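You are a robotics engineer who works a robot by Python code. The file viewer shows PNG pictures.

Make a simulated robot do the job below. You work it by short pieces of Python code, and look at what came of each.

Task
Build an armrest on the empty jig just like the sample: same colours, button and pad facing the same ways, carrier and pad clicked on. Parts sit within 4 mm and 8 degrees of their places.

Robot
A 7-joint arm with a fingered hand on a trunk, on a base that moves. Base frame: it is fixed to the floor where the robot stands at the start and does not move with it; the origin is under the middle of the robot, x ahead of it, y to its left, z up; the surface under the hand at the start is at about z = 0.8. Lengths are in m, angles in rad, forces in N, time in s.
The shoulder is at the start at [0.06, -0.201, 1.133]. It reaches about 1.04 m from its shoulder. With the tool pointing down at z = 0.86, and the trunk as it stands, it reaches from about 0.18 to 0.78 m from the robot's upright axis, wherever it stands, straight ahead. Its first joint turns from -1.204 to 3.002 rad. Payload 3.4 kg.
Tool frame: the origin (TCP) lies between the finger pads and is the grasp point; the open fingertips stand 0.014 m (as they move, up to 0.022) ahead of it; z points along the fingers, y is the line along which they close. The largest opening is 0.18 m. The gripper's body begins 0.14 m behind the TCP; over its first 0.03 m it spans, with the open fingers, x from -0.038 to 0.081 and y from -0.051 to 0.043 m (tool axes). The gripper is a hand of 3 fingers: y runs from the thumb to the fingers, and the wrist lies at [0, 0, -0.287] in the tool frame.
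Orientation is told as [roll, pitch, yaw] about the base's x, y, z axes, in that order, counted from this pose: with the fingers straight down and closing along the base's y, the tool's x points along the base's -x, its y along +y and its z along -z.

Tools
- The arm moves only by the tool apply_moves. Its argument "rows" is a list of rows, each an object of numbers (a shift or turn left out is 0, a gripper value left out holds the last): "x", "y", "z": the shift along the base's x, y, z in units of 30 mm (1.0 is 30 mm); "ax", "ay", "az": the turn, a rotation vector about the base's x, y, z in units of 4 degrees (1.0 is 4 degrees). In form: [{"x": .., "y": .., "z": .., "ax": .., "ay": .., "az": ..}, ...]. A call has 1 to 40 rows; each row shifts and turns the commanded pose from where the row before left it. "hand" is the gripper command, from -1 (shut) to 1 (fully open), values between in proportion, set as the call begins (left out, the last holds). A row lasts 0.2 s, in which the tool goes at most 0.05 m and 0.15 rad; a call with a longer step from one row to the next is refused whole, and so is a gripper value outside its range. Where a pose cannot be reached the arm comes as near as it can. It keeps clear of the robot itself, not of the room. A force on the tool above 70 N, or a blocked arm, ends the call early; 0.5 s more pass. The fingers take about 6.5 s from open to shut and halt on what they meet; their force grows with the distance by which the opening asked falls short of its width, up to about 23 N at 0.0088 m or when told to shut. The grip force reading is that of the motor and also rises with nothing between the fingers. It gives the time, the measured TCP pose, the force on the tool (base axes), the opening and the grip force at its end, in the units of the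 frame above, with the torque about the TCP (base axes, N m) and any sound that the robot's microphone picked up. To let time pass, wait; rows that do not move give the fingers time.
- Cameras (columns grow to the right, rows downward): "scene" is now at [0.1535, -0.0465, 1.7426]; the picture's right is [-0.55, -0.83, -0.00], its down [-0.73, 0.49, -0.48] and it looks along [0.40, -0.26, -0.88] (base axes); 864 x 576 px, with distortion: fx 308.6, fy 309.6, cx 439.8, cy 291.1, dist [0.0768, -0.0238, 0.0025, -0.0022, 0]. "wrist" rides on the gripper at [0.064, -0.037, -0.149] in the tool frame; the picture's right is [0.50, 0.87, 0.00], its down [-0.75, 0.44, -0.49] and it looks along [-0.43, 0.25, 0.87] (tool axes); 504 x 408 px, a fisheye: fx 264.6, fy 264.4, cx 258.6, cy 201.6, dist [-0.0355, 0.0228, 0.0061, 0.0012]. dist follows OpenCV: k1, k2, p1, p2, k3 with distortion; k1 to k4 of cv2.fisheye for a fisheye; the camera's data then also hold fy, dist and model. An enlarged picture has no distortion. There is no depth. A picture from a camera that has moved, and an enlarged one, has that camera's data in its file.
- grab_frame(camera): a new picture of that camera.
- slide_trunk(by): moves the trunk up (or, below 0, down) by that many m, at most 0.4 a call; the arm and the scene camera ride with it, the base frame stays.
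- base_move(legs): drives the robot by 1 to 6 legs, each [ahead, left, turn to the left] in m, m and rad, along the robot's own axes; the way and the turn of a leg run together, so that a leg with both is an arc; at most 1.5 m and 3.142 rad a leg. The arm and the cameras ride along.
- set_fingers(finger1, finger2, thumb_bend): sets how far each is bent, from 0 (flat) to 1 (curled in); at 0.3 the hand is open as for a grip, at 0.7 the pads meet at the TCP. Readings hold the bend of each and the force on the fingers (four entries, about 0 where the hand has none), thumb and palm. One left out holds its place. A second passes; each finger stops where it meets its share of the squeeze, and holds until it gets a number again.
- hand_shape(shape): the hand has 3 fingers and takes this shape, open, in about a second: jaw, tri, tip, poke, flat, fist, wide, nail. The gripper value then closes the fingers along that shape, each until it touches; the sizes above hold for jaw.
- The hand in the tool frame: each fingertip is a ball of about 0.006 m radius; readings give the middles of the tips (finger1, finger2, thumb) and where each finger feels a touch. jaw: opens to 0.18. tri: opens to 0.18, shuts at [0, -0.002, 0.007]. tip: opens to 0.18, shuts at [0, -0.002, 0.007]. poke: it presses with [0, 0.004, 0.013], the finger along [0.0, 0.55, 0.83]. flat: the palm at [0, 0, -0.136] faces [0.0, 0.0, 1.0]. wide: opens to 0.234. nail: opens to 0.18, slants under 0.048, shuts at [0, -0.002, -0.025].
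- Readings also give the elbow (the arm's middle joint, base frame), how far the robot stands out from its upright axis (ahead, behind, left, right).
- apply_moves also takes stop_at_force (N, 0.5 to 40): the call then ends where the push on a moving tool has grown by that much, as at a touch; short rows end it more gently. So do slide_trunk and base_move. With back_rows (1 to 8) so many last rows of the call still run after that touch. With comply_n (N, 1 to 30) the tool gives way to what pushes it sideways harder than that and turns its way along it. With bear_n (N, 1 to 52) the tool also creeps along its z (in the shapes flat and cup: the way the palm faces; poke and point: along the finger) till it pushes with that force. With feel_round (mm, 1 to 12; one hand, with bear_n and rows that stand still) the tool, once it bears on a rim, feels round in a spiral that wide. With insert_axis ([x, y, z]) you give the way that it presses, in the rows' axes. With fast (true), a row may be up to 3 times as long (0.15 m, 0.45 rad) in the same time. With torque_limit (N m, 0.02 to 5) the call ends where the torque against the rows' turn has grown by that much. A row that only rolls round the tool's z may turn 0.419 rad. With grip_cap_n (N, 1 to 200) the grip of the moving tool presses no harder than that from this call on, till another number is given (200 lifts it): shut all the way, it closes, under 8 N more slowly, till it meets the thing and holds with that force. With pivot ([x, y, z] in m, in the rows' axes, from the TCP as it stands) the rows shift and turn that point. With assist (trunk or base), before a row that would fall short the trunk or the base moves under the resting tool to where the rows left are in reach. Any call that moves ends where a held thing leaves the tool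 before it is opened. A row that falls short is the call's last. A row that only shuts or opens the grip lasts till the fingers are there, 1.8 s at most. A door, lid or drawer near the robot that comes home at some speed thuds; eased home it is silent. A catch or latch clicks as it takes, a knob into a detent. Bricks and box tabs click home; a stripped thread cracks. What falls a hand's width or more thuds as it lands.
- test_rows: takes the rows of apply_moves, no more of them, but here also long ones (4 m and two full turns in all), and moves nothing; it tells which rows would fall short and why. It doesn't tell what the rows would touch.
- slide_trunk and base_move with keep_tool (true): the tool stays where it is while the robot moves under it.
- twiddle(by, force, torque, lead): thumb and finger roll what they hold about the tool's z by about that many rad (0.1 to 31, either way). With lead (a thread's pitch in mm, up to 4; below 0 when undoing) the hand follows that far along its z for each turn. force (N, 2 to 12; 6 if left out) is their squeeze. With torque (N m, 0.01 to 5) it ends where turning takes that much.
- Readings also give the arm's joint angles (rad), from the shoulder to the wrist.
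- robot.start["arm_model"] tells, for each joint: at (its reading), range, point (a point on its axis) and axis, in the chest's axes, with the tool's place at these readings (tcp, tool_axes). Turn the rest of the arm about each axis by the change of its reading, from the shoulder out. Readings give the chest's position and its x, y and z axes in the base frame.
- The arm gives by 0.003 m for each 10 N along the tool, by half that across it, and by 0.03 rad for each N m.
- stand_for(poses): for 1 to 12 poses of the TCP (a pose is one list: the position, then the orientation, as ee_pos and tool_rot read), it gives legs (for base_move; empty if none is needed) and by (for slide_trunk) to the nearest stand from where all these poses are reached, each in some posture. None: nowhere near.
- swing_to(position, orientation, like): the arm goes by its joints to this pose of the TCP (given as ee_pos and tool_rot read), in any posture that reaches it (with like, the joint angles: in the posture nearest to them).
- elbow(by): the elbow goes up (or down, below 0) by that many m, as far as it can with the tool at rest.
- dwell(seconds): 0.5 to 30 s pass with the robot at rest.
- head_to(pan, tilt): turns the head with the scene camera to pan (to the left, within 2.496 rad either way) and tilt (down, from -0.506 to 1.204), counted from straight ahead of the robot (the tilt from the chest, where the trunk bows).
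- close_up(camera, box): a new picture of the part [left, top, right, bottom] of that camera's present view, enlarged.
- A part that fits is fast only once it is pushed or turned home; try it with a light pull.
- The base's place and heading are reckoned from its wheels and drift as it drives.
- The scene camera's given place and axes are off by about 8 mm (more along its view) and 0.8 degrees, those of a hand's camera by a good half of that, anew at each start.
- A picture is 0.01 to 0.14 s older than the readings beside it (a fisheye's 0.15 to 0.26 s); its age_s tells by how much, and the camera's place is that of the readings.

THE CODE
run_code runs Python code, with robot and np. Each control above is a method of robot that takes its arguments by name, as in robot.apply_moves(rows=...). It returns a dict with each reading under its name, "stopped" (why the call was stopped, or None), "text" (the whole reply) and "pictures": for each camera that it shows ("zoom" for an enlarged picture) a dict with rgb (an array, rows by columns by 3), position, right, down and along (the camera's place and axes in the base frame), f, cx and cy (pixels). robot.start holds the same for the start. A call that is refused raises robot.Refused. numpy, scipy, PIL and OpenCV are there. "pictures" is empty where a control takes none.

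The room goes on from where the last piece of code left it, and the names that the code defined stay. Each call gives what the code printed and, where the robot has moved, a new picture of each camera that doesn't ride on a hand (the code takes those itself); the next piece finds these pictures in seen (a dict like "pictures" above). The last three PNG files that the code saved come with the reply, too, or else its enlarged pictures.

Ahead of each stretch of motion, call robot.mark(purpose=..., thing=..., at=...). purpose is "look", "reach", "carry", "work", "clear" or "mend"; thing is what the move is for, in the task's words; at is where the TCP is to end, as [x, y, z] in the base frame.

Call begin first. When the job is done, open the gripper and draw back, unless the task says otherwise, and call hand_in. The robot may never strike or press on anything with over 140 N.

Request:
begin()

```text
The code runs in /workdir/runs/start0.
time: 0.0
ee_pos: [0.4105, -0.1667, 1.0325]
tool_rot: [0.001, 0.001, -0.001]
wrist_force: [-0.8, -1.1, 0.7]
torque: [0.03, 0.05, -0.01]
gripper_width: 0.1797
gripper_force: 0.1
shape: jaw
bend: [0.3, 0.3, 0.3]
finger forces: [0.0, 0.0, 0.0, 0.1, 0.0, 0.0]
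fingertips: [[0.0825, 0.0482, 0.0073], [-0.0827, 0.0477, 0.0072], [0.0003, -0.0957, 0.0071]]
joint angles: [1.766, 0.857, -1.107, 2.011, -1.302, 2.012, 2.794]
elbow: [0.33, -0.4727, 1.1653]
trunk travel left (down, up): [-0.242, 0.301]
robot x, y, heading: [-0.0015, -0.0001, 0.005]
stands out: [0.524, 0.256, 0.238, 0.558]
chest position: [0.0439, -0.0067, 1.135]
chest axes: [[0.9905, 0.0006, -0.1373], [0.0, 1.0, 0.0043], [0.1373, -0.0043, 0.9905]]
head pan, tilt: [-0.586, 1.066]
at 0 s; pictures: scene
```

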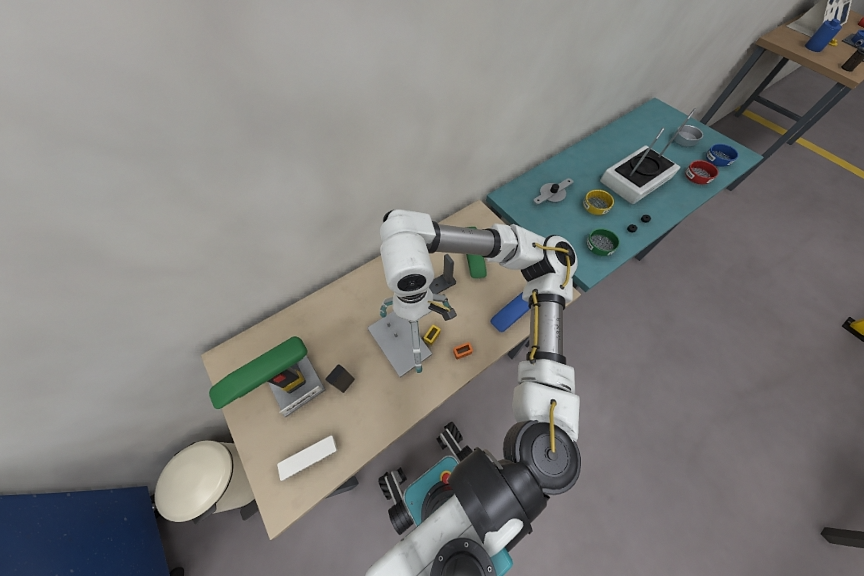

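```python
from PIL import Image
import cv2
print(robot.start.keys())
def save(p,name): Image.fromarray(p['rgb']).save(name)
P={}
def zoom(cam,box,name):
    r=robot.close_up(camera=cam,box=box); p=r['pictures']['zoom']; P[name]=p; save(p,name+'.png'); return p
p=zoom('scene',[200,320,350,430],'z_sample')
print({k:(v if k!='rgb' else v.shape) for k,v in p.items()})
zoom('scene',[355,280,505,390],'z_jig')
zoom('scene',[410,210,560,340],'z_parts')
print({k:(v if k!='rgb' else v.shape) for k,v in robot.start['pictures']['scene'].items()})
print(robot.start['arm_model'])
```

```text
dict_keys(['stopped', 'text', 'time', 'ee_pos', 'tool_rot', 'wrist_force', 'torque', 'gripper_width', 'gripper_force', 'shape', 'bend', 'finger forces', 'fingertips', 'joint angles', 'elbow', 'trunk travel left (down, up)', 'robot x, y, heading', 'stands out', 'chest position', 'chest axes', 'head pan, tilt', 'pictures', 'arm_model'])
{'position': array([ 0.1535, -0.0465,  1.7426]), 'right': array([-0.5531, -0.8331, -0.0017]), 'down': array([-0.7309,  0.4862, -0.479 ]), 'along': array([ 0.3999, -0.2637, -0.8778]), 'f': 1648.3, 'cx': 1281.1, 'cy': -146.0, 'age_s': 0.032, 'rgb': (576, 864, 3)}
{'position': array([ 0.1535, -0.0465,  1.7426]), 'right': array([-0.5531, -0.8331, -0.0017]), 'down': array([-0.7309,  0.4862, -0.479 ]), 'along': array([ 0.3999, -0.2637, -0.8778]), 'f': 308.6, 'cx': 439.8, 'cy': 291.1, 'fy': 309.6, 'dist': array([ 0.0768, -0.0238,  0.0025, -0.0022,  0.    ]), 'model': 'radial', 'age_s': 0.032, 'rgb': (576, 864, 3)}
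{'at': [1.76662, 0.85643, -1.10706, 2.01044, -1.30184, 2.01167, 2.7934], 'range': [[-1.15192, 2.96706], [-0.40143, 2.56563], [-2.56563, 2.56563], [0.03491, 2.51327], [-2.86234, 2.86234], [-2.00713, 2.00713], [-3.00197, 3.00197]], 'point': [[0.0159, -0.1211, 0.0007], [0.0159, -0.1961, 0.0011], [0.09, -0.2833, 0.0164], [0.2813, -0.4678, 0.0705], [0.3357, -0.3847, 0.1343], [0.3335, -0.1559, 0.2363], [0.3412, -0.1564, 0.1818]], 'axis': [[-0.0006, -1.0, 0.0043], [0.198, -0.0043, -0.9802], [0.6417, -0.7553, 0.133], [-0.5085, -0.2892, 0.811], [0.2464, 0.8537, 0.4589], [-0.9305, 0.3407, -0.1343], [0.14, -0.008, -0.9901]], 'slides': [False, False, False, False, False, False, False], 'tcp': [0.3737, -0.1582, -0.0481], 'tool_axes': [[-0.9902, -0.0005, -0.14], [0.0006, 1.0, -0.008], [0.14, -0.008, -0.9901]]}
at 0 s; pictures: z_sample.png, z_jig.png, z_parts.png
```

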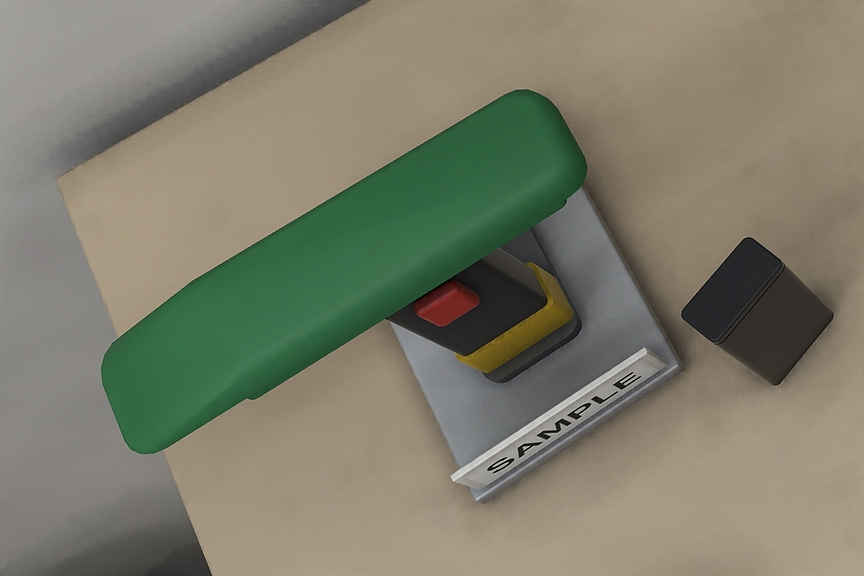

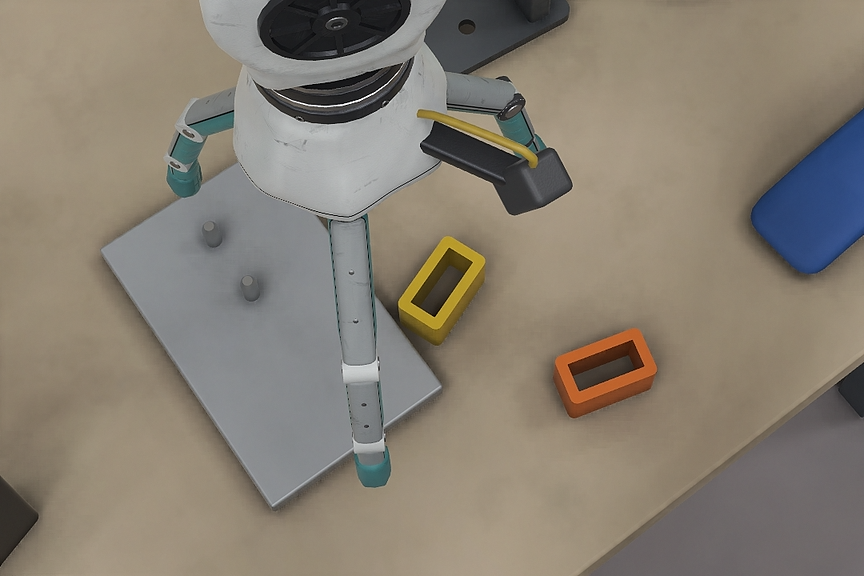

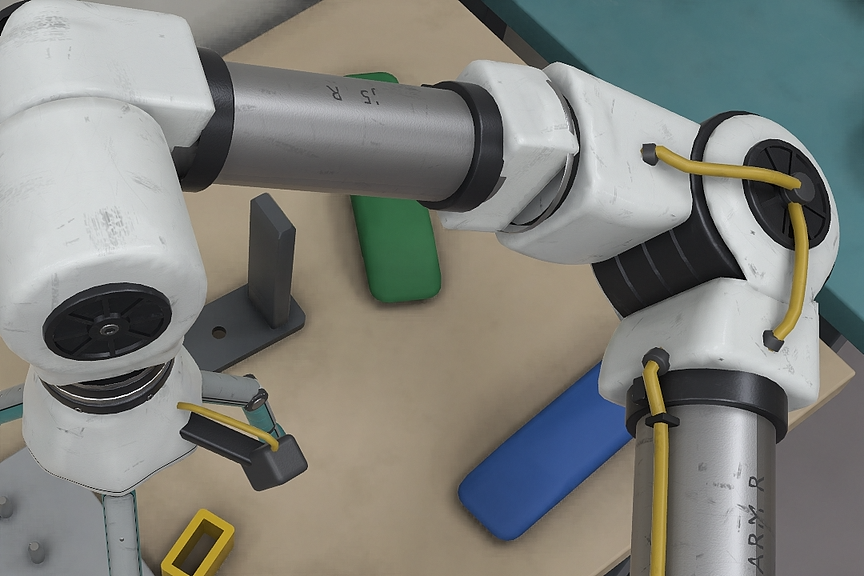

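```python
r=robot.grab_frame(camera='wrist'); p=r['pictures']['wrist']; P['w0']=p
print({k:(v if k!='rgb' else v.shape) for k,v in p.items()})
Image.fromarray(p['rgb']).resize((1008,816),Image.LANCZOS).save('w0.png')
zoom('scene',[255,355,340,420],'z_sample2')
zoom('scene',[260,350,410,500],'z_white')
```

```text
{'position': array([ 0.3462, -0.2043,  1.182 ]), 'right': array([-0.501 ,  0.8655,  0.0024]), 'down': array([0.7539, 0.4351, 0.4922]), 'along': array([ 0.425 ,  0.2483, -0.8705]), 'f': 264.6, 'cx': 258.6, 'cy': 201.6, 'fy': 264.4, 'dist': array([-0.0355,  0.0228,  0.0061,  0.0012]), 'model': 'fisheye', 'age_s': 0.222, 'rgb': (408, 504, 3)}
at 0 s; pictures: w0.png, z_sample2.png, z_white.png
```

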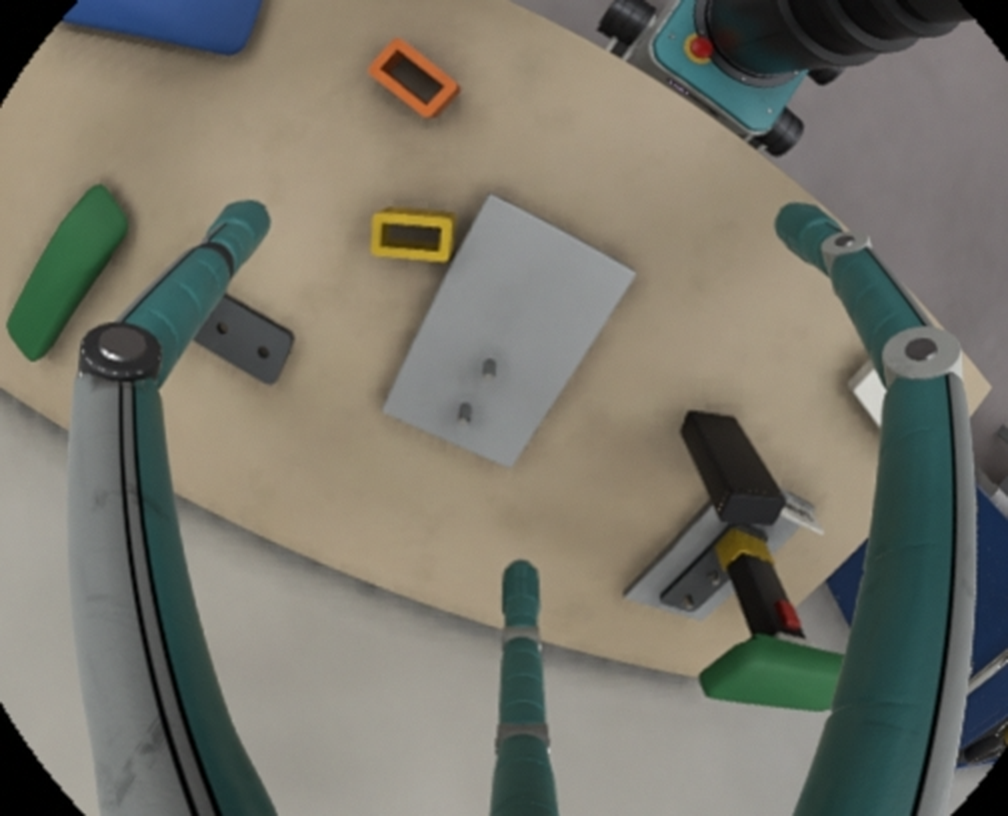

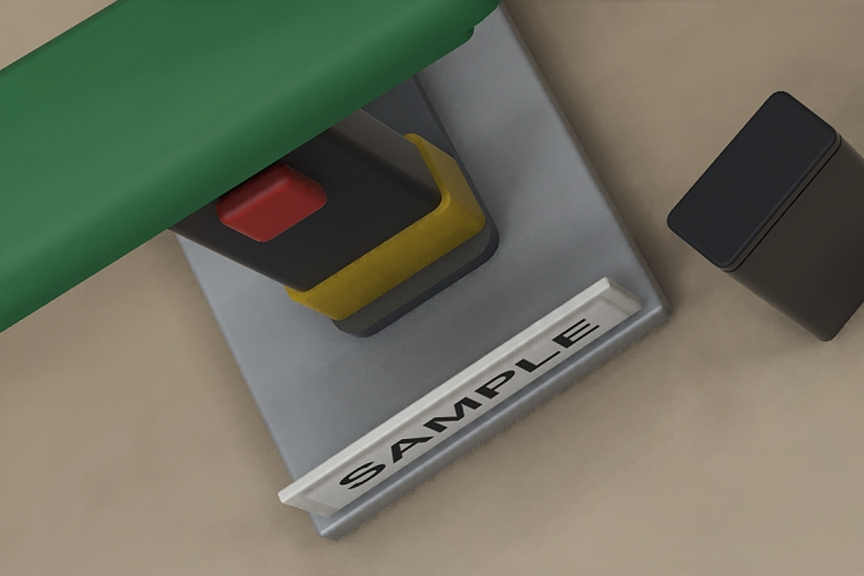

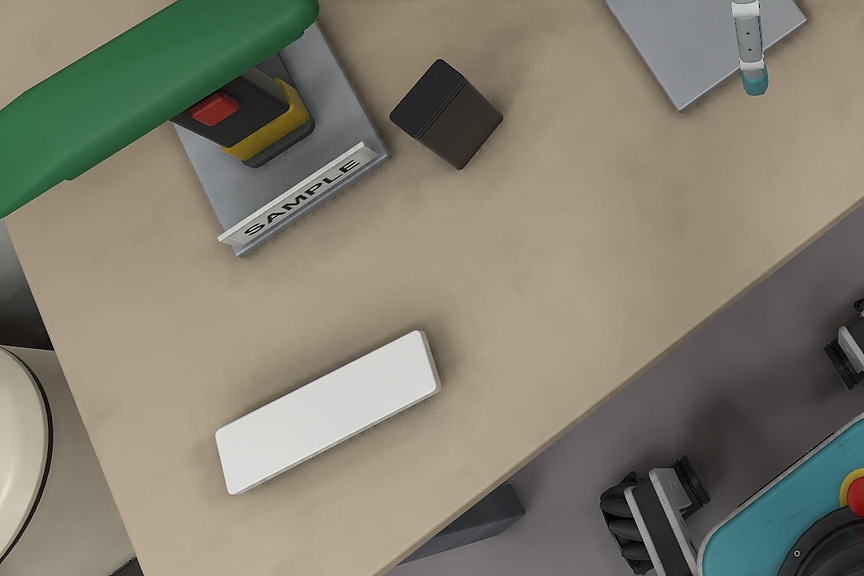

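```python
p=zoom('wrist',[300,195,440,365],'wz_sample')
print({k:(v if k!='rgb' else v.shape) for k,v in p.items()})
zoom('wrist',[0,80,160,200],'wz_green')
zoom('wrist',[170,85,330,245],'wz_jig')
```

```text
{'position': array([ 0.3462, -0.2043,  1.182 ]), 'right': array([-0.501 ,  0.8655,  0.0024]), 'down': array([0.7539, 0.4351, 0.4922]), 'along': array([ 0.425 ,  0.2483, -0.8705]), 'f': 541.8, 'cx': -61.5, 'cy': 16.2, 'age_s': 0.222, 'rgb': (504, 504, 3)}
at 0 s; pictures: wz_sample.png, wz_green.png, wz_jig.png
```

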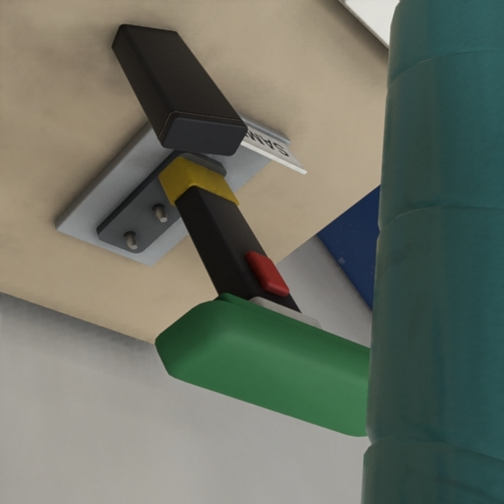

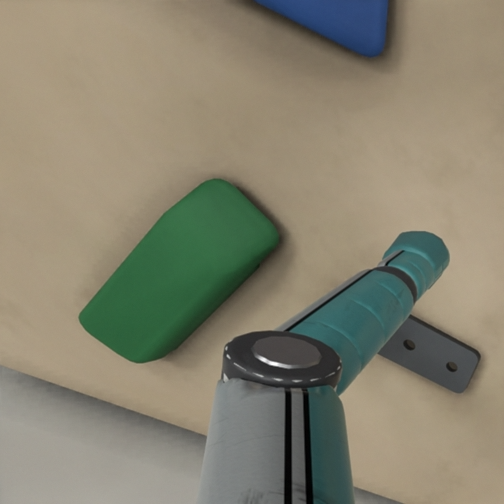

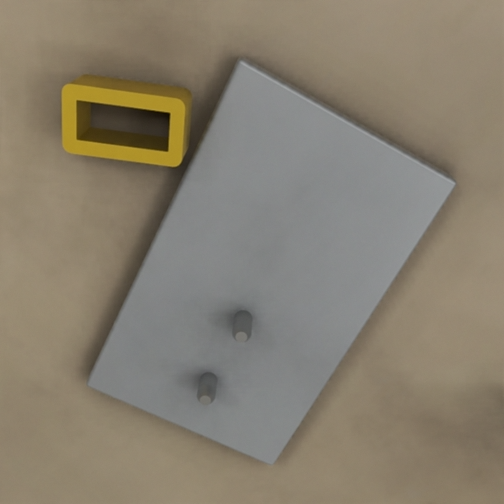

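```python
zoom('wrist',[345,285,430,365],'wz_sample_top')
zoom('wrist',[330,198,400,268],'wz_tube')
zoom('scene',[270,428,345,486],'z_white2')
```

```text
at 0 s; pictures: wz_sample_top.png, wz_tube.png, z_white2.png
```

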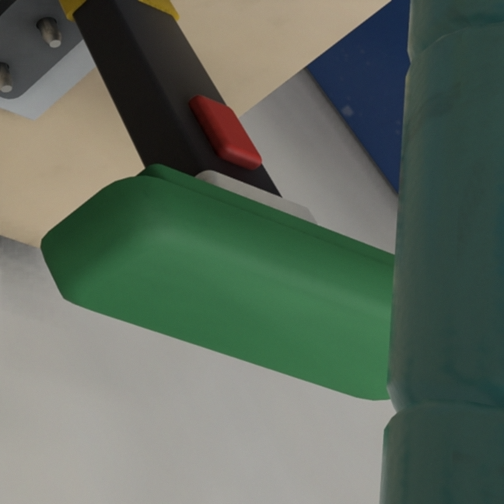

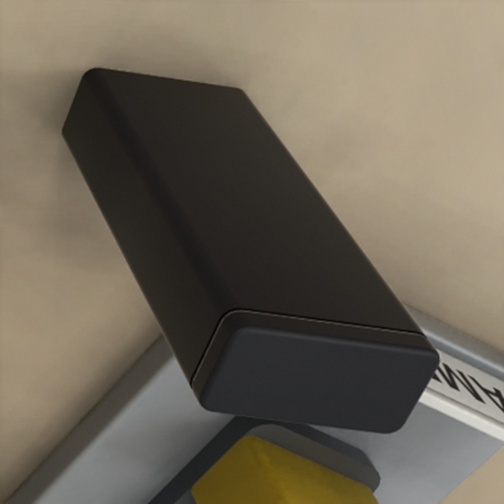

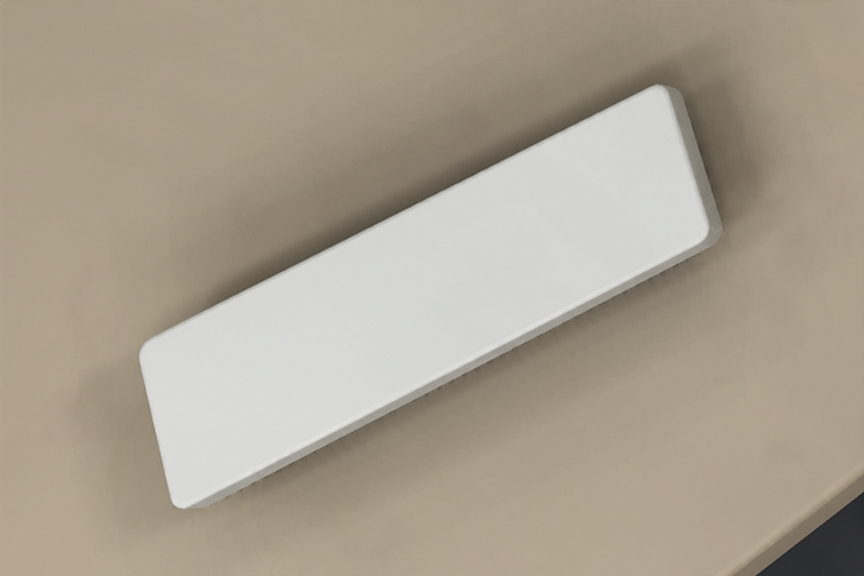

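```python
zoom('scene',[200,365,275,415],'z_padL')
zoom('scene',[255,330,330,380],'z_padR')
zoom('scene',[310,358,370,398],'z_tube')
```

```text
at 0 s; pictures: z_padL.png, z_padR.png, z_tube.png
```

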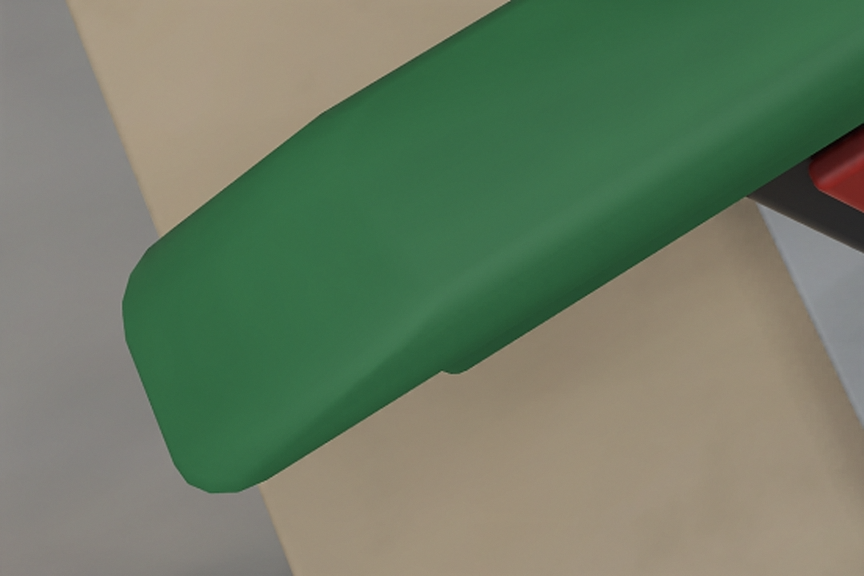

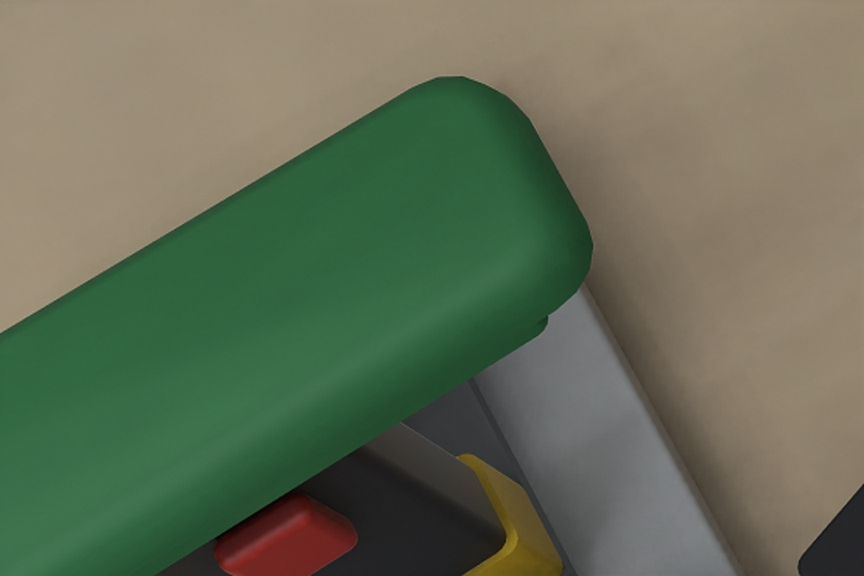

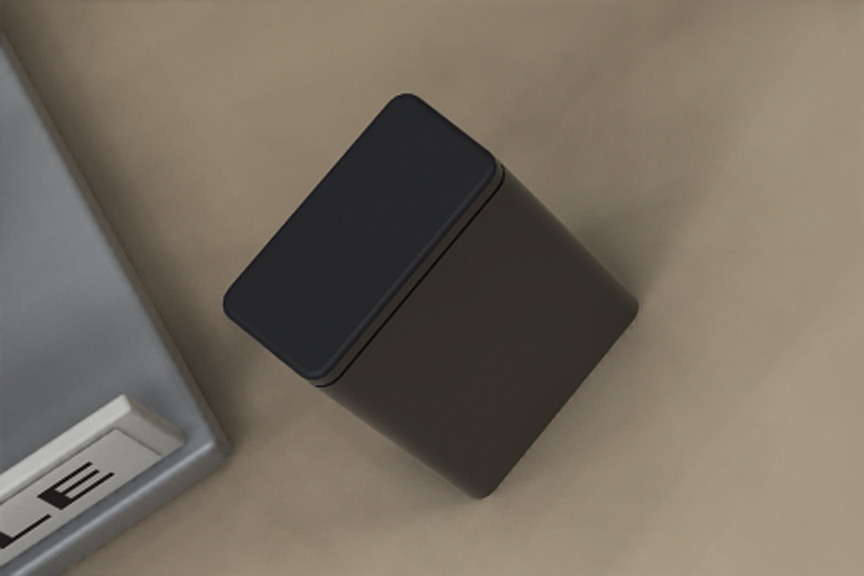

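```python
np.set_printoptions(precision=4,suppress=True,linewidth=160)
from scipy.spatial.transform import Rotation as Rot
def camR(p): 
    M=np.array([p['right'],p['down'],p['along']]).T
    u,s,vt=np.linalg.svd(M); return u@vt
def ncoord(p,uv):
    uv=np.array(uv,float).reshape(-1,1,2)
    K=np.array([[p['f'],0,p['cx']],[0,p.get('fy',p['f']),p['cy']],[0,0,1]])
    m=p.get('model')
    if m=='fisheye': n=cv2.fisheye.undistortPoints(uv,K,np.array(p['dist']))
    elif m=='radial': n=cv2.undistortPoints(uv,K,np.array(p['dist']))
    else: n=cv2.undistortPoints(uv,K,None)
    return n.reshape(-1,2)
def ray(p,uv):
    n=ncoord(p,uv)[0]; d=camR(p)@np.array([n[0],n[1],1]); return np.array(p['position']),d/np.linalg.norm(d)
def onz(p,uv,z):
    o,d=ray(p,uv); return o+d*(z-o[2])/d[2]
def tri(*obs):
    A=np.zeros((3,3));b=np.zeros(3);rs=[]
    for p,uv in obs:
        if isinstance(p,str): p=P[p]
        o,d=ray(p,uv);M=np.eye(3)-np.outer(d,d);A+=M;b+=M@o;rs.append((o,M))
    X=np.linalg.solve(A,b); return X,[round(float(np.linalg.norm(M@(X-o)))*1000,1) for o,M in rs]
def proj(p,X):
    X=np.array(X,float).reshape(-1,3); c=(X-p['position'])@camR(p)
    K=np.array([[p['f'],0,p['cx']],[0,p.get('fy',p['f']),p['cy']],[0,0,1]])
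    m=p.get('model')
    if m=='fisheye': uv,_=cv2.fisheye.projectPoints(c.reshape(-1,1,3),np.zeros(3),np.zeros(3),K,np.array(p['dist']))
    else: uv,_=cv2.projectPoints(c,np.zeros(3),np.zeros(3),K,np.array(p['dist']) if m else None)
    return uv.reshape(-1,2)
for n,a,b in [('jig FL',('z_jig',(102,252)),('wz_jig',(274,463))),('jig NL',('z_jig',(274,505)),('wz_jig',(454,182))),('jig NR',('z_jig',(441,386)),('wz_jig',(241,60))),
  ('peg far',('z_jig',(210,228)),('wz_jig',(205,400))),('peg near',('z_jig',(248,281)),('wz_jig',(241,337))),
  ('hole',('z_jig',(467,26)),('wz_green',(409,345))),
  ('y in1',('z_jig',(448,248)),('wz_jig',(77,139))),('y in2',('z_jig',(472,262)),('wz_jig',(77,100))),('y in3',('z_jig',(435,318)),('wz_jig',(170,112))),('y in4',('z_jig',(411,303)),('wz_jig',(168,151))),
  ('tube top',('z_tube',(362,235)),('wz_tube',(318,378))),
  ('button',('z_sample2',(262,205)),('wz_sample_top',(228,130))),
  ]:
    print(n,*tri(a,b))
s=robot.start
R0=np.diag([-1.,1,-1])
def toolR(rpy): return Rot.from_euler('xyz',rpy).as_matrix()@R0
tips=np.array(s['ee_pos'])+np.array(s['fingertips'])@toolR(s['tool_rot']).T
print(tips); print(proj(P['z_jig'],tips)); print(proj(P['w0'],tips)*2)
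```

```text
jig FL [ 0.6083 -0.0585  0.7778] [1.9, 1.9]
jig NL [ 0.3976 -0.0726  0.8051] [8.2, 8.2]
jig NR [ 0.3997 -0.191   0.8182] [10.3, 10.3]
peg far [ 0.582  -0.1228  0.7855] [1.3, 1.3]
peg near [ 0.5343 -0.1247  0.7869] [4.0, 4.0]
hole [ 0.614  -0.3511  0.78  ] [11.4, 11.4]
y in1 [ 0.5031 -0.2578  0.7178] [9.6, 9.6]
y in2 [ 0.4552 -0.2495  0.8125] [10.7, 10.7]
y in3 [ 0.4402 -0.2111  0.8041] [9.8, 9.8]
y in4 [ 0.4643 -0.2061  0.7795] [8.9, 8.9]
tube top [0.474  0.0715 0.9101] [3.8, 3.8]
button [0.541  0.1918 0.9259] [2.8, 2.8]
[[ 0.328  -0.1184  1.0253]
 [ 0.4932 -0.1191  1.0253]
 [ 0.4101 -0.2624  1.0253]]
[[402.046  470.8481]
 [219.4906 183.6384]
 [563.8828 164.4056]]
[[773.997  238.1303]
 [516.5704 567.2393]
 [260.5738 234.9598]]
at 0 s; pictures: none, as the robot has not moved
```

```python
a=zoom('wrist',[370,85,440,155],'wf1');b=zoom('wrist',[225,260,295,330],'wf2');c=zoom('wrist',[85,80,155,150],'wf3')
def draw(p,X,col=(255,0,0),im=None,r=3):
    im=p['rgb'].copy() if im is None else im
    for u in proj(p,X): cv2.circle(im,(int(round(u[0])),int(round(u[1]))),r,col,1)
    return im
Image.fromarray(np.hstack([draw(q,tips) for q in (a,b,c)])).save('wf.png')
a=zoom('scene',[395,340,445,390],'sf1');b=zoom('scene',[362,290,412,340],'sf2');c=zoom('scene',[420,285,470,335],'sf3')
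Image.fromarray(np.hstack([draw(q,tips)[:,144:720] for q in (a,b,c)])).save('sf.png')
import os
for n in ['wf1','wf2','wf3','sf1','sf2','sf3']: os.remove(n+'.png'); print(n,P[n]['f'],P[n]['rgb'].shape)
```

```text
wf1 1112.0 (504, 504, 3)
wf2 1619.3 (504, 504, 3)
wf3 1147.2 (504, 504, 3)
sf1 3613.4 (576, 864, 3)
sf2 3578.4 (576, 864, 3)
sf3 3572.6 (576, 864, 3)
at 0 s; pictures: wf.png, sf.png
```

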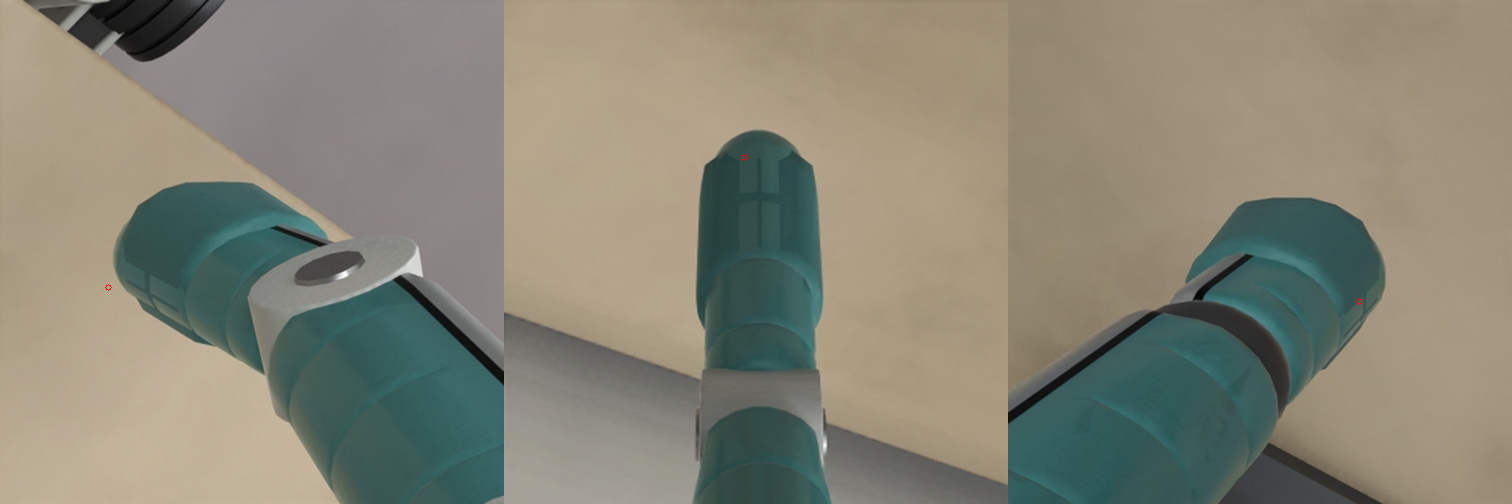

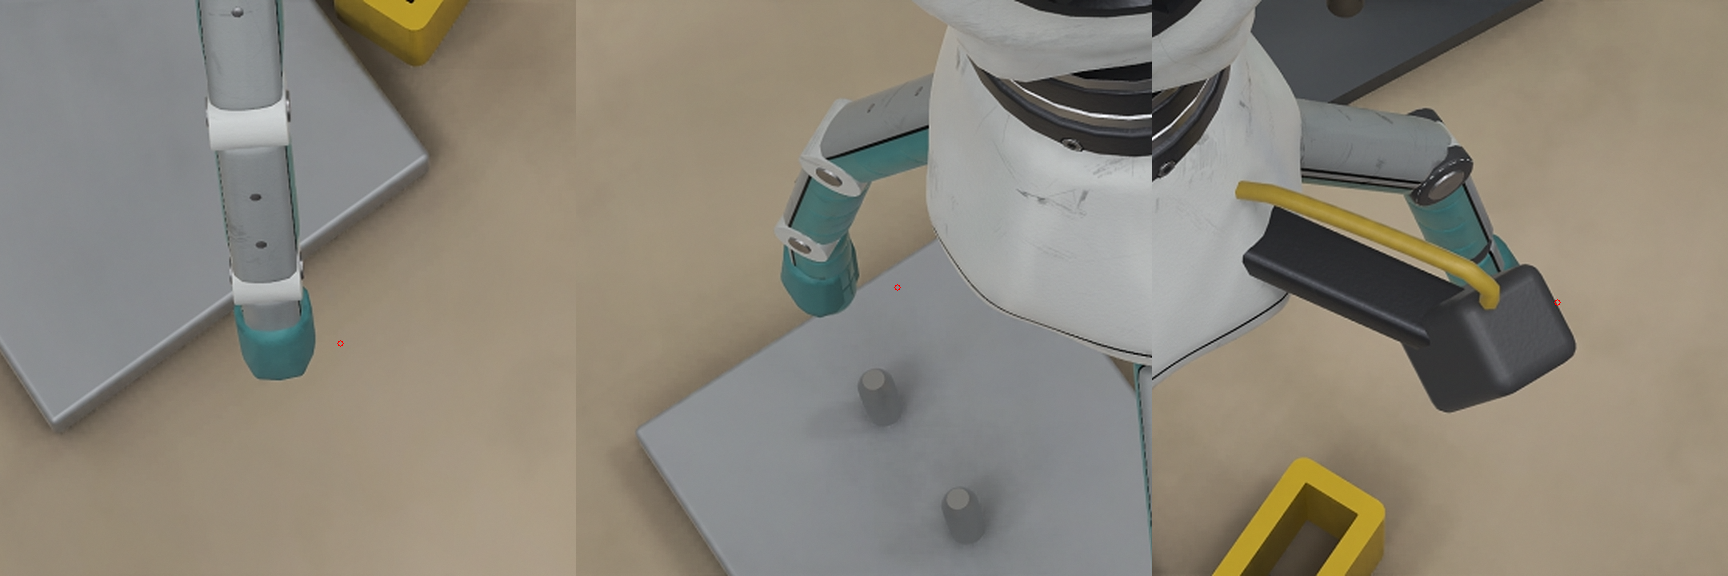

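```python
zoom('scene',[360,312,440,382],'z_jig2')
zoom('scene',[415,318,481,364],'z_sleeves')
zoom('scene',[410,248,485,298],'z_bracket')
```

```text
at 0 s; pictures: z_jig2.png, z_sleeves.png, z_bracket.png
```

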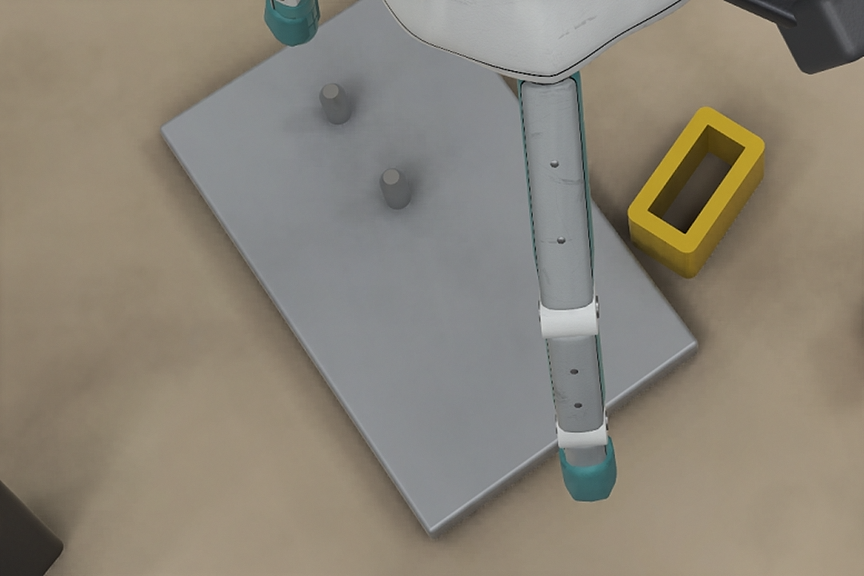

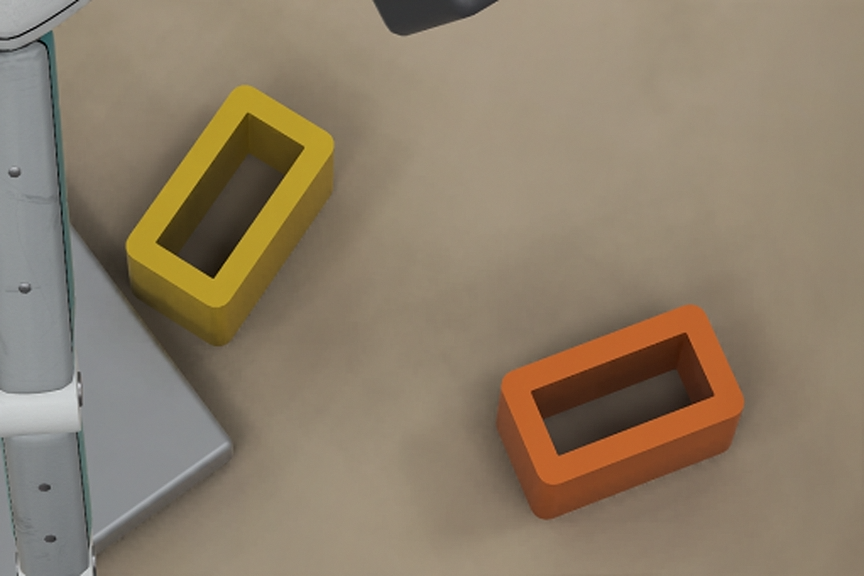

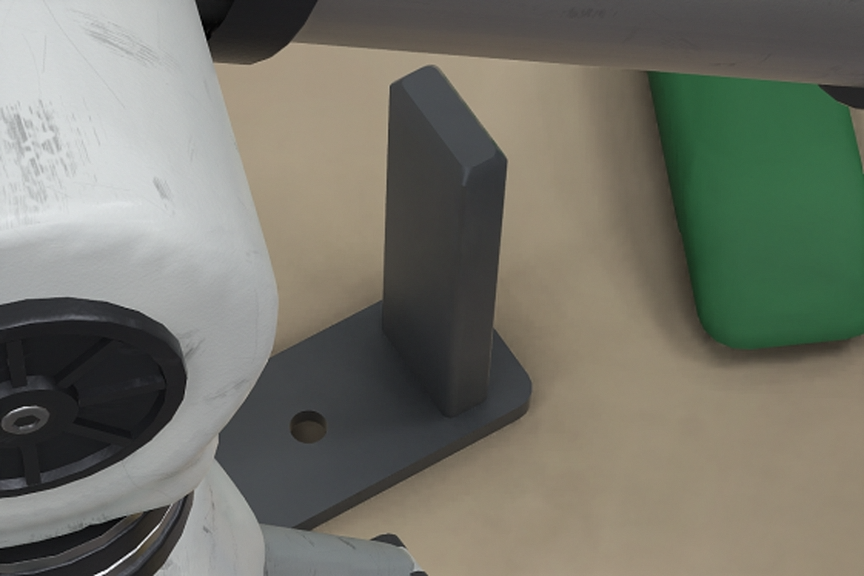

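```python
zoom('wrist',[178,88,238,148],'wz_yellow')
zoom('wrist',[177,10,237,70],'wz_orange')
zoom('wrist',[305,245,385,325],'wz_sfoot')
```

```text
at 0 s; pictures: wz_yellow.png, wz_orange.png, wz_sfoot.png
```

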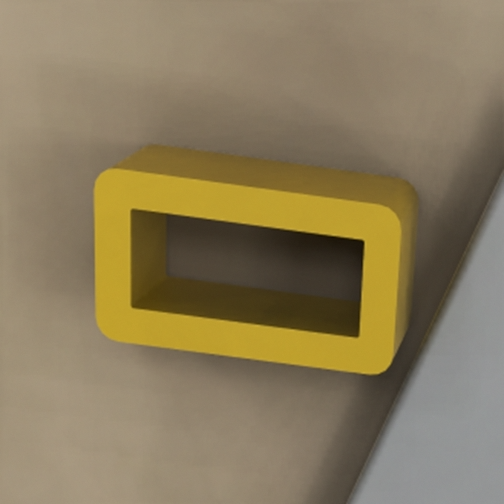

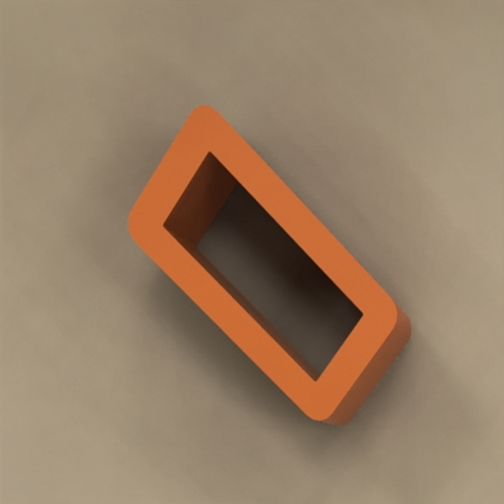

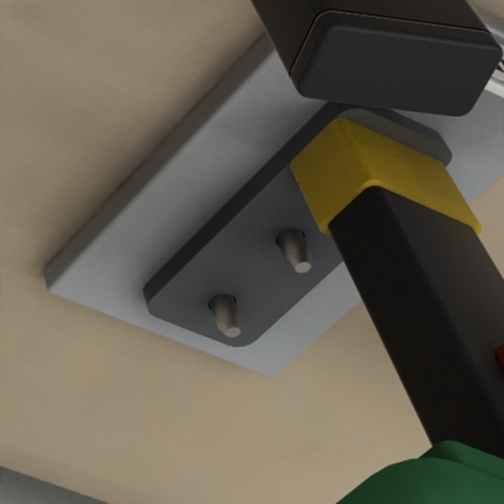

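```python
from scipy.optimize import least_squares
CAL={'scene':np.zeros(6),'wrist':np.zeros(6)}
def kind(p): return 'scene' if p['position'][2]>1.55 else 'wrist'
def cor(p,cal=None):
    if isinstance(p,str): p=P[p]
    c=(cal or CAL)[p.get('kind') or kind(p)]; R=camR(p); q=dict(p)
    q['position']=np.array(p['position'])+R@c[:3]; R2=R@Rot.from_rotvec(c[3:]).as_matrix()
    q['right'],q['down'],q['along']=R2.T; return q
OBS={ # name:(zgroup,[(pic,uv,sigma px)])
'yA':('sl',[('z_sleeves',(248,113),1),('wz_yellow',(131,307),1)]),
'yB':('sl',[('z_sleeves',(304,147),1),('wz_yellow',(131,208),1)]),
'yC':('sl',[('z_sleeves',(214,278),1),('wz_yellow',(365,240),1)]),
'yD':('sl',[('z_sleeves',(155,242),1),('wz_yellow',(359,337),1)]),
'oA':('sl',[('z_sleeves',(687,332),1),('wz_orange',(163,225),1)]),
'oB':('sl',[('z_sleeves',(714,395),1),('wz_orange',(210,151),1)]),
'oC':('sl',[('z_sleeves',(558,456),1),('wz_orange',(363,315),1)]),
'oD':('sl',[('z_sleeves',(531,392),1),('wz_orange',(317,381),1)]),
'pegF':('peg',[('z_jig2',(331,91),1),('wz_jig',(205,400),1)]),
'pegN':('peg',[('z_jig2',(392,176),1),('wz_jig',(241,337),1)]),
'spegF':('peg',[('wz_sfoot',(233,331),1)]),
'spegN':('peg',[('wz_sfoot',(303,267),1)]),
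'jFL':('jig',[('z_jig2',(163,130),2),('wz_jig',(274,463),1.5)]),
'jNL':('jig',[('z_jig2',(431,532),2),('wz_jig',(453,183),1.5)]),
'jNR':('jig',[('z_jig2',(696,344),2),('wz_jig',(241,61),1.5)]),
'jFR':('jig',[('wz_jig',(89,383),1.5)]),
'sFR':('jig',[('wz_sfoot',(50,289),1.5)]),
'sFL':('jig',[('wz_sfoot',(274,376),1.5)]),
'sNR':('jig',[('z_sample2',(668,308),1.5)]),
'sNL':('jig',[('z_sample2',(323,533),1.5)]),
'h1':('foot',[('z_bracket',(308,427),1),('wz_green',(409,345),1)]),
'h2':('foot',[('wz_green',(451,367),1)]),
'tube':(None,[('z_tube',(360,235),4),('wz_tube',(319,378),4)]),
}
KNOWN=[(tips[0],'wf1',(162,255),8),(tips[1],'wf2',(254,176),5),(tips[2],'wf3',(328,268),8),(tips[0],'sf1',(418,325),12),(tips[1],'sf2',(400,272),12)]
def pin(q,X):
    c=(np.array(X)-q['position'])@np.array([q['right'],q['down'],q['along']]).T
    return np.stack([q['f']*c[...,0]/c[...,2]+q['cx'],q['f']*c[...,1]/c[...,2]+q['cy']],-1)
PT={};ZG={}
EXTRA=lambda pt,zg:[]
def BA(verbose=True):
    names=list(OBS); groups=sorted({OBS[n][0] or n for n in names})
    x0=list(CAL['scene'])+list(CAL['wrist'])
    for g in groups: x0.append(ZG.get(g,0.83))
    for n in names:
        x0+=list(PT[n][:2]) if n in PT else list(onz(P[OBS[n][1][0][0]],OBS[n][1][0][1],0.83)[:2])
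    def unpack(x):
        cal={'scene':x[:6],'wrist':x[6:12]}; zg=dict(zip(groups,x[12:12+len(groups)])); k=12+len(groups)
        pt={n:np.array([x[k+2*i],x[k+2*i+1],zg[OBS[n][0] or n]]) for i,n in enumerate(names)}
        return cal,zg,pt
    def res(x,show=False):
        cal,zg,pt=unpack(x); C={}
        r=list(x[:6]/[.006,.006,.012,.012,.012,.012])+list(x[6:12]/[.004,.004,.007,.007,.007,.007])
        for n in names:
            for pic,uv,sg in OBS[n][1]:
                if pic not in C: C[pic]=cor(pic,cal)
                e=(pin(C[pic],pt[n])-uv); r+=list(e/np.hypot(sg,0.0004*C[pic]['f']))
                if show and np.abs(r[-2:]).max()>1.8: print('  res',n,pic,e)
        for X,pic,uv,sg in KNOWN:
            e=pin(cor(pic,cal),X)-uv; r+=list(e/sg)
            if show: print('  tip',pic,e)
        return np.array(r+list(EXTRA(pt,zg)))
    s=least_squares(res,np.array(x0),x_scale=0.001); cal,zg,pt=unpack(s.x)
    CAL.update(cal);ZG.update(zg);PT.update(pt)
    sd=np.sqrt(np.diag(np.linalg.inv(s.jac.T@s.jac)))
    if verbose:
        res(s.x,True);print('cost',s.cost,CAL,'sd',sd[:12]);print({g:(round(zg[g],4),round(sd[12+i],4)) for i,g in enumerate(groups)})
        for i,n in enumerate(names): print(n,pt[n],sd[12+len(groups)+2*i:][:2])
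def rect(pt,a,b,c,d,s=0.0005):
    A,B,C_,D=[pt[k][:2] for k in (a,b,c,d)]
    return list((A+C_-B-D)/s)+[(np.linalg.norm(A-C_)-np.linalg.norm(B-D))/s]
EXTRA=lambda pt,zg: rect(pt,'jFL','jNL','jNR','jFR')+rect(pt,'sFL','sNL','sNR','sFR',.001)+[(np.linalg.norm(pt['jFL']-pt['jNL'])-np.linalg.norm(pt['sFL']-pt['sNL']))/.001,(np.linalg.norm(pt['jNR']-pt['jNL'])-np.linalg.norm(pt['sNR']-pt['sNL']))/.001]
BA()
```

```text
tip wf1 [-0.9595  1.5866]
  tip wf2 [-1.1578  0.4667]
  tip wf3 [ 0.2004 -1.3657]
  tip sf1 [-0.8483  3.1842]
  tip sf2 [-2.9977  8.1219]
cost 6.780915329535182 {'scene': array([ 0.002 ,  0.0012, -0.006 , -0.0009,  0.0176,  0.0058]), 'wrist': array([-0.0015,  0.002 ,  0.009 ,  0.007 , -0.0013, -0.0024])} sd [0.0043 0.0044 0.0078 0.0048 0.0046 0.0043 0.0011 0.0009 0.0009 0.0038 0.0048 0.004 ]
{'foot': (np.float64(0.8057), np.float64(0.0092)), 'jig': (np.float64(0.8114), np.float64(0.0052)), 'peg': (np.float64(0.8346), np.float64(0.0048)), 'sl': (np.float64(0.8313), np.float64(0.0047)), 'tube': (np.float64(0.9127), np.float64(0.0038))}
yA [ 0.4601 -0.2464  0.8313] [0.0019 0.0011]
yB [ 0.4443 -0.253   0.8313] [0.0017 0.0012]
yC [ 0.4284 -0.2149  0.8313] [0.0015 0.0009]
yD [ 0.4442 -0.2083  0.8313] [0.0017 0.0009]
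oA [ 0.3521 -0.303   0.8313] [0.0011 0.0017]
oB [ 0.3354 -0.2991  0.8313] [0.0012 0.0017]
oC [ 0.3449 -0.2589  0.8313] [0.0011 0.0013]
oD [ 0.3612 -0.2626  0.8313] [0.0011 0.0013]
pegF [ 0.5511 -0.134   0.8346] [0.003  0.0013]
pegN [ 0.5084 -0.1356  0.8346] [0.0024 0.0012]
spegF [0.6383 0.1767 0.8346] [0.0044 0.0055]
spegN [0.5962 0.1759 0.8346] [0.0039 0.0054]
jFL [ 0.5833 -0.0738  0.8114] [0.0035 0.0019]
jNL [ 0.3925 -0.0807  0.8114] [0.0013 0.0018]
jNR [ 0.3966 -0.198   0.8114] [0.0013 0.001 ]
jFR [ 0.5875 -0.1911  0.8114] [0.0036 0.0012]
sFR [0.6755 0.1195 0.8114] [0.0049 0.0045]
sFL [0.6717 0.2372 0.8114] [0.0049 0.006 ]
sNR [0.4841 0.1131 0.8114] [0.0026 0.0041]
sNL [0.4807 0.2309 0.8114] [0.0028 0.0057]
h1 [ 0.5923 -0.3486  0.8057] [0.0051 0.0034]
h2 [ 0.5948 -0.3057  0.8057] [0.006  0.0029]
tube [0.4685 0.0593 0.9127] [0.0021 0.0033]
at 0 s; pictures: none, as the robot has not moved
```

```python
def Z(pic,uv,z): return onz(cor(pic),uv,z)
def vert(pic,uv,xy):
    o,d=ray(cor(pic),uv); t=np.dot(np.array(xy[:2])-o[:2],d[:2])/np.dot(d[:2],d[:2]); X=o+t*d; return X,np.linalg.norm(X[:2]-xy[:2])
for uv in [(382,329),(450,419),(489,402),(535,383),(527,408),(296,527),(275,355),(383,300)]: print(uv,Z('z_bracket',uv,0.807))
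b=Z('z_bracket',(450,419),0.807); print(vert('z_bracket',(463,183),b))
b=(Z('z_bracket',(382,329),0.807)+Z('z_bracket',(489,402),0.807))/2; print(b,vert('z_bracket',(448,117),b))
def rrect(L,W,r,n=6):
    pts=[]
    for sx,sy,a0 in [(1,1,0),(-1,1,90),(-1,-1,180),(1,-1,270)]:
        for a in np.radians(a0+np.linspace(0,90,n)): pts.append([sx*(L/2-r)+r*np.cos(a),sy*(W/2-r)+r*np.sin(a)])
    return np.array(pts)
def ring(x,y,yaw,L,W,r,z,ox=0,oy=0):
    q=rrect(L,W,r)+[ox,oy];c,s=np.cos(yaw),np.sin(yaw)
    return np.c_[x+c*q[:,0]-s*q[:,1],y+s*q[:,0]+c*q[:,1],np.full(len(q),z)]
def overlay(pic,rings,name=None,hull=False,col=(255,0,0),im=None):
    q=cor(pic); im=q['rgb'].copy() if im is None else im
    for R_ in rings:
        u=pin(q,R_).astype(np.float32)
        if hull: u=cv2.convexHull(u).reshape(-1,2)
        cv2.polylines(im,[np.round(u*16).astype(np.int32)],True,col,1,cv2.LINE_AA,4)
    if name: Image.fromarray(im).save(name)
    return im
print('tube');
for uv in [(405,88),(503,166),(320,385),(218,303)]: print(Z('z_tube',uv,0.9127))
for uv in [(643,308),(483,503)]: print(Z('z_tube',uv,0.80))
print('white')
for uv in [(137,347),(665,80),(714,238),(176,513)]: print(Z('z_white2',uv,0.825))
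print('green')
for uv in [(375,305),(443,298),(392,70),(350,197)]: print(Z('z_parts',uv,0.815))
for uv in [(215,172),(288,238),(142,368),(75,320)]: print(Z('wz_green',uv,0.82))
print('table')
for uv in [(203,354),(271,538),(480,201),(581,293)]: print(onz(cor(robot.start['pictures']['scene']),uv,0.8))
```

```text
(382, 329) [ 0.6077 -0.3866  0.807 ]
(450, 419) [ 0.5698 -0.3856  0.807 ]
(489, 402) [ 0.568  -0.3989  0.807 ]
(535, 383) [ 0.5656 -0.4145  0.807 ]
(527, 408) [ 0.5598 -0.4073  0.807 ]
(296, 527) [ 0.5651 -0.3259  0.807 ]
(275, 355) [ 0.6184 -0.354   0.807 ]
(383, 300) [ 0.6162 -0.3928  0.807 ]
(array([ 0.5706, -0.3846,  0.9362]), np.float64(0.001294742084688078))
[ 0.5879 -0.3928  0.807 ] (array([ 0.5885, -0.392 ,  0.9403]), np.float64(0.0009940643569346505))
tube
[0.4886 0.0405 0.9127]
[0.465  0.0319 0.9127]
[0.4475 0.077  0.9127]
[0.4715 0.0861 0.9127]
[0.4646 0.0316 0.8   ]
[0.4476 0.0764 0.8   ]
white
[0.38   0.2802 0.825 ]
[0.3614 0.1426 0.825 ]
[0.3199 0.1482 0.825 ]
[0.3394 0.2855 0.825 ]
green
[ 0.5398 -0.4618  0.815 ]
[ 0.5148 -0.5104  0.815 ]
[ 0.7217 -0.6185  0.815 ]
[ 0.634  -0.5075  0.815 ]
[ 0.5143 -0.5073  0.82  ]
[ 0.5377 -0.453   0.82  ]
[ 0.7398 -0.5654  0.82  ]
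[ 0.7137 -0.6166  0.82  ]
table
[0.7913 0.3653 0.8   ]
[0.2494 0.3498 0.8   ]
[ 0.8255 -0.7226  0.8   ]
[ 0.2899 -0.7473  0.8   ]
at 0 s; pictures: none, as the robot has not moved
```

```python
S=dict(robot.start); FK=[]
def upd(r,show=True):
    S.update({k:v for k,v in r.items() if k!='pictures'}); S['pictures']=r.get('pictures',{})
    if 'bend' in r: FK.append((r['bend'],r['fingertips'],r['gripper_width'],r['finger forces']))
    if show:
        skip=('elbow','trunk travel','robot x','stands out','chest','head pan','shape')
        print('\n'.join(l for l in r['text'].split('\n') if not l.startswith(skip)))
    return r
def pos(): return np.array(S['ee_pos'],float)
def rot(): return Rot.from_euler('xyz',S['tool_rot'])
YAW=[0.0]
def yawnow():
    y=np.degrees(S['tool_rot'][2]); return y+360*round((YAW[0]-y)/360)
def mkrows(ps,Rs):
    rows=[]
    for i in range(1,len(ps)):
        d=(ps[i]-ps[i-1])/0.03; w=np.degrees((Rs[i]*Rs[i-1].inv()).as_rotvec())/4
        rows.append(dict(zip(['x','y','z','ax','ay','az'],[float(v) for v in np.r_[d,w]])))
    return rows
def plan(way,yaw=None,tilt=(0,0),step=0.03,turn=(0,1),nmin=2,blend=0.04,p0=None,y0=None,amax=0.14):
    """way: corner points, rounded; yaw in degrees (unwrapped); the turn runs over the given share of the way"""
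    W=[pos() if p0 is None else np.array(p0,float)]+[np.array(w,float) for w in way]
    pts=[W[0]]
    for i in range(1,len(W)-1):
        a,b=W[i-1]-W[i],W[i+1]-W[i];la,lb=np.linalg.norm(a),np.linalg.norm(b);k=min(blend,la/2,lb/2)
        A,B=W[i]+a/la*k,W[i]+b/lb*k
        pts+=[(1-t)**2*A+2*t*(1-t)*W[i]+t*t*B for t in np.linspace(0,1,12)]
    pts=np.array(pts+[W[-1]]); s=np.r_[0,np.cumsum(np.linalg.norm(np.diff(pts,axis=0),axis=1)+1e-9)]
    t0=np.zeros(3)
    if y0 is None: y0=yawnow(); t0=(rot()*Rot.from_euler('z',-y0,degrees=True)).as_rotvec()
    yaw=y0 if yaw is None else yaw; t1=t0 if tilt is None else np.r_[tilt[0],tilt[1],0]
    for n in range(nmin,41):
        v=np.minimum(np.minimum(np.arange(1,n+1),np.arange(n,0,-1))/3,1); u=np.r_[0,np.cumsum(v)]/v.sum()
        ps=np.array([np.interp(u*s[-1],s,pts[:,k]) for k in range(3)]).T
        f=np.clip((u-turn[0])/(turn[1]-turn[0]),0,1)
        if np.linalg.norm(np.diff(ps,axis=0),axis=1).max()<=step and np.radians(abs(yaw-y0))*np.diff(f).max()<=amax: break
    Rs=[Rot.from_rotvec(t0+(t1-t0)*g)*Rot.from_euler('z',y0+(yaw-y0)*g,degrees=True) for g in f]
    return mkrows(ps,Rs)
def go(way,yaw=None,show=True,pad=0,pk={},**kw):
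    rows=plan(way,yaw,**pk)+[{}]*pad
    r=robot.apply_moves(rows=rows,**kw)
    if yaw is not None: YAW[0]=yaw
    return upd(r,show)
rows=plan([[0.588,-0.397,0.985]],176,amax=0.148); print(len(rows))
print(robot.test_rows(rows=rows+[{'z':-2.4},{'z':2.4},{'x':-4.1,'y':8.7,'az':-21}])['text'])
```

```text
23
every row is in reach
fingertips at the last pose, as now bent (base frame): [[0.42, -0.221, 0.979], [0.415, -0.055, 0.979], [0.561, -0.133, 0.979]]
at 0 s; pictures: scene
```

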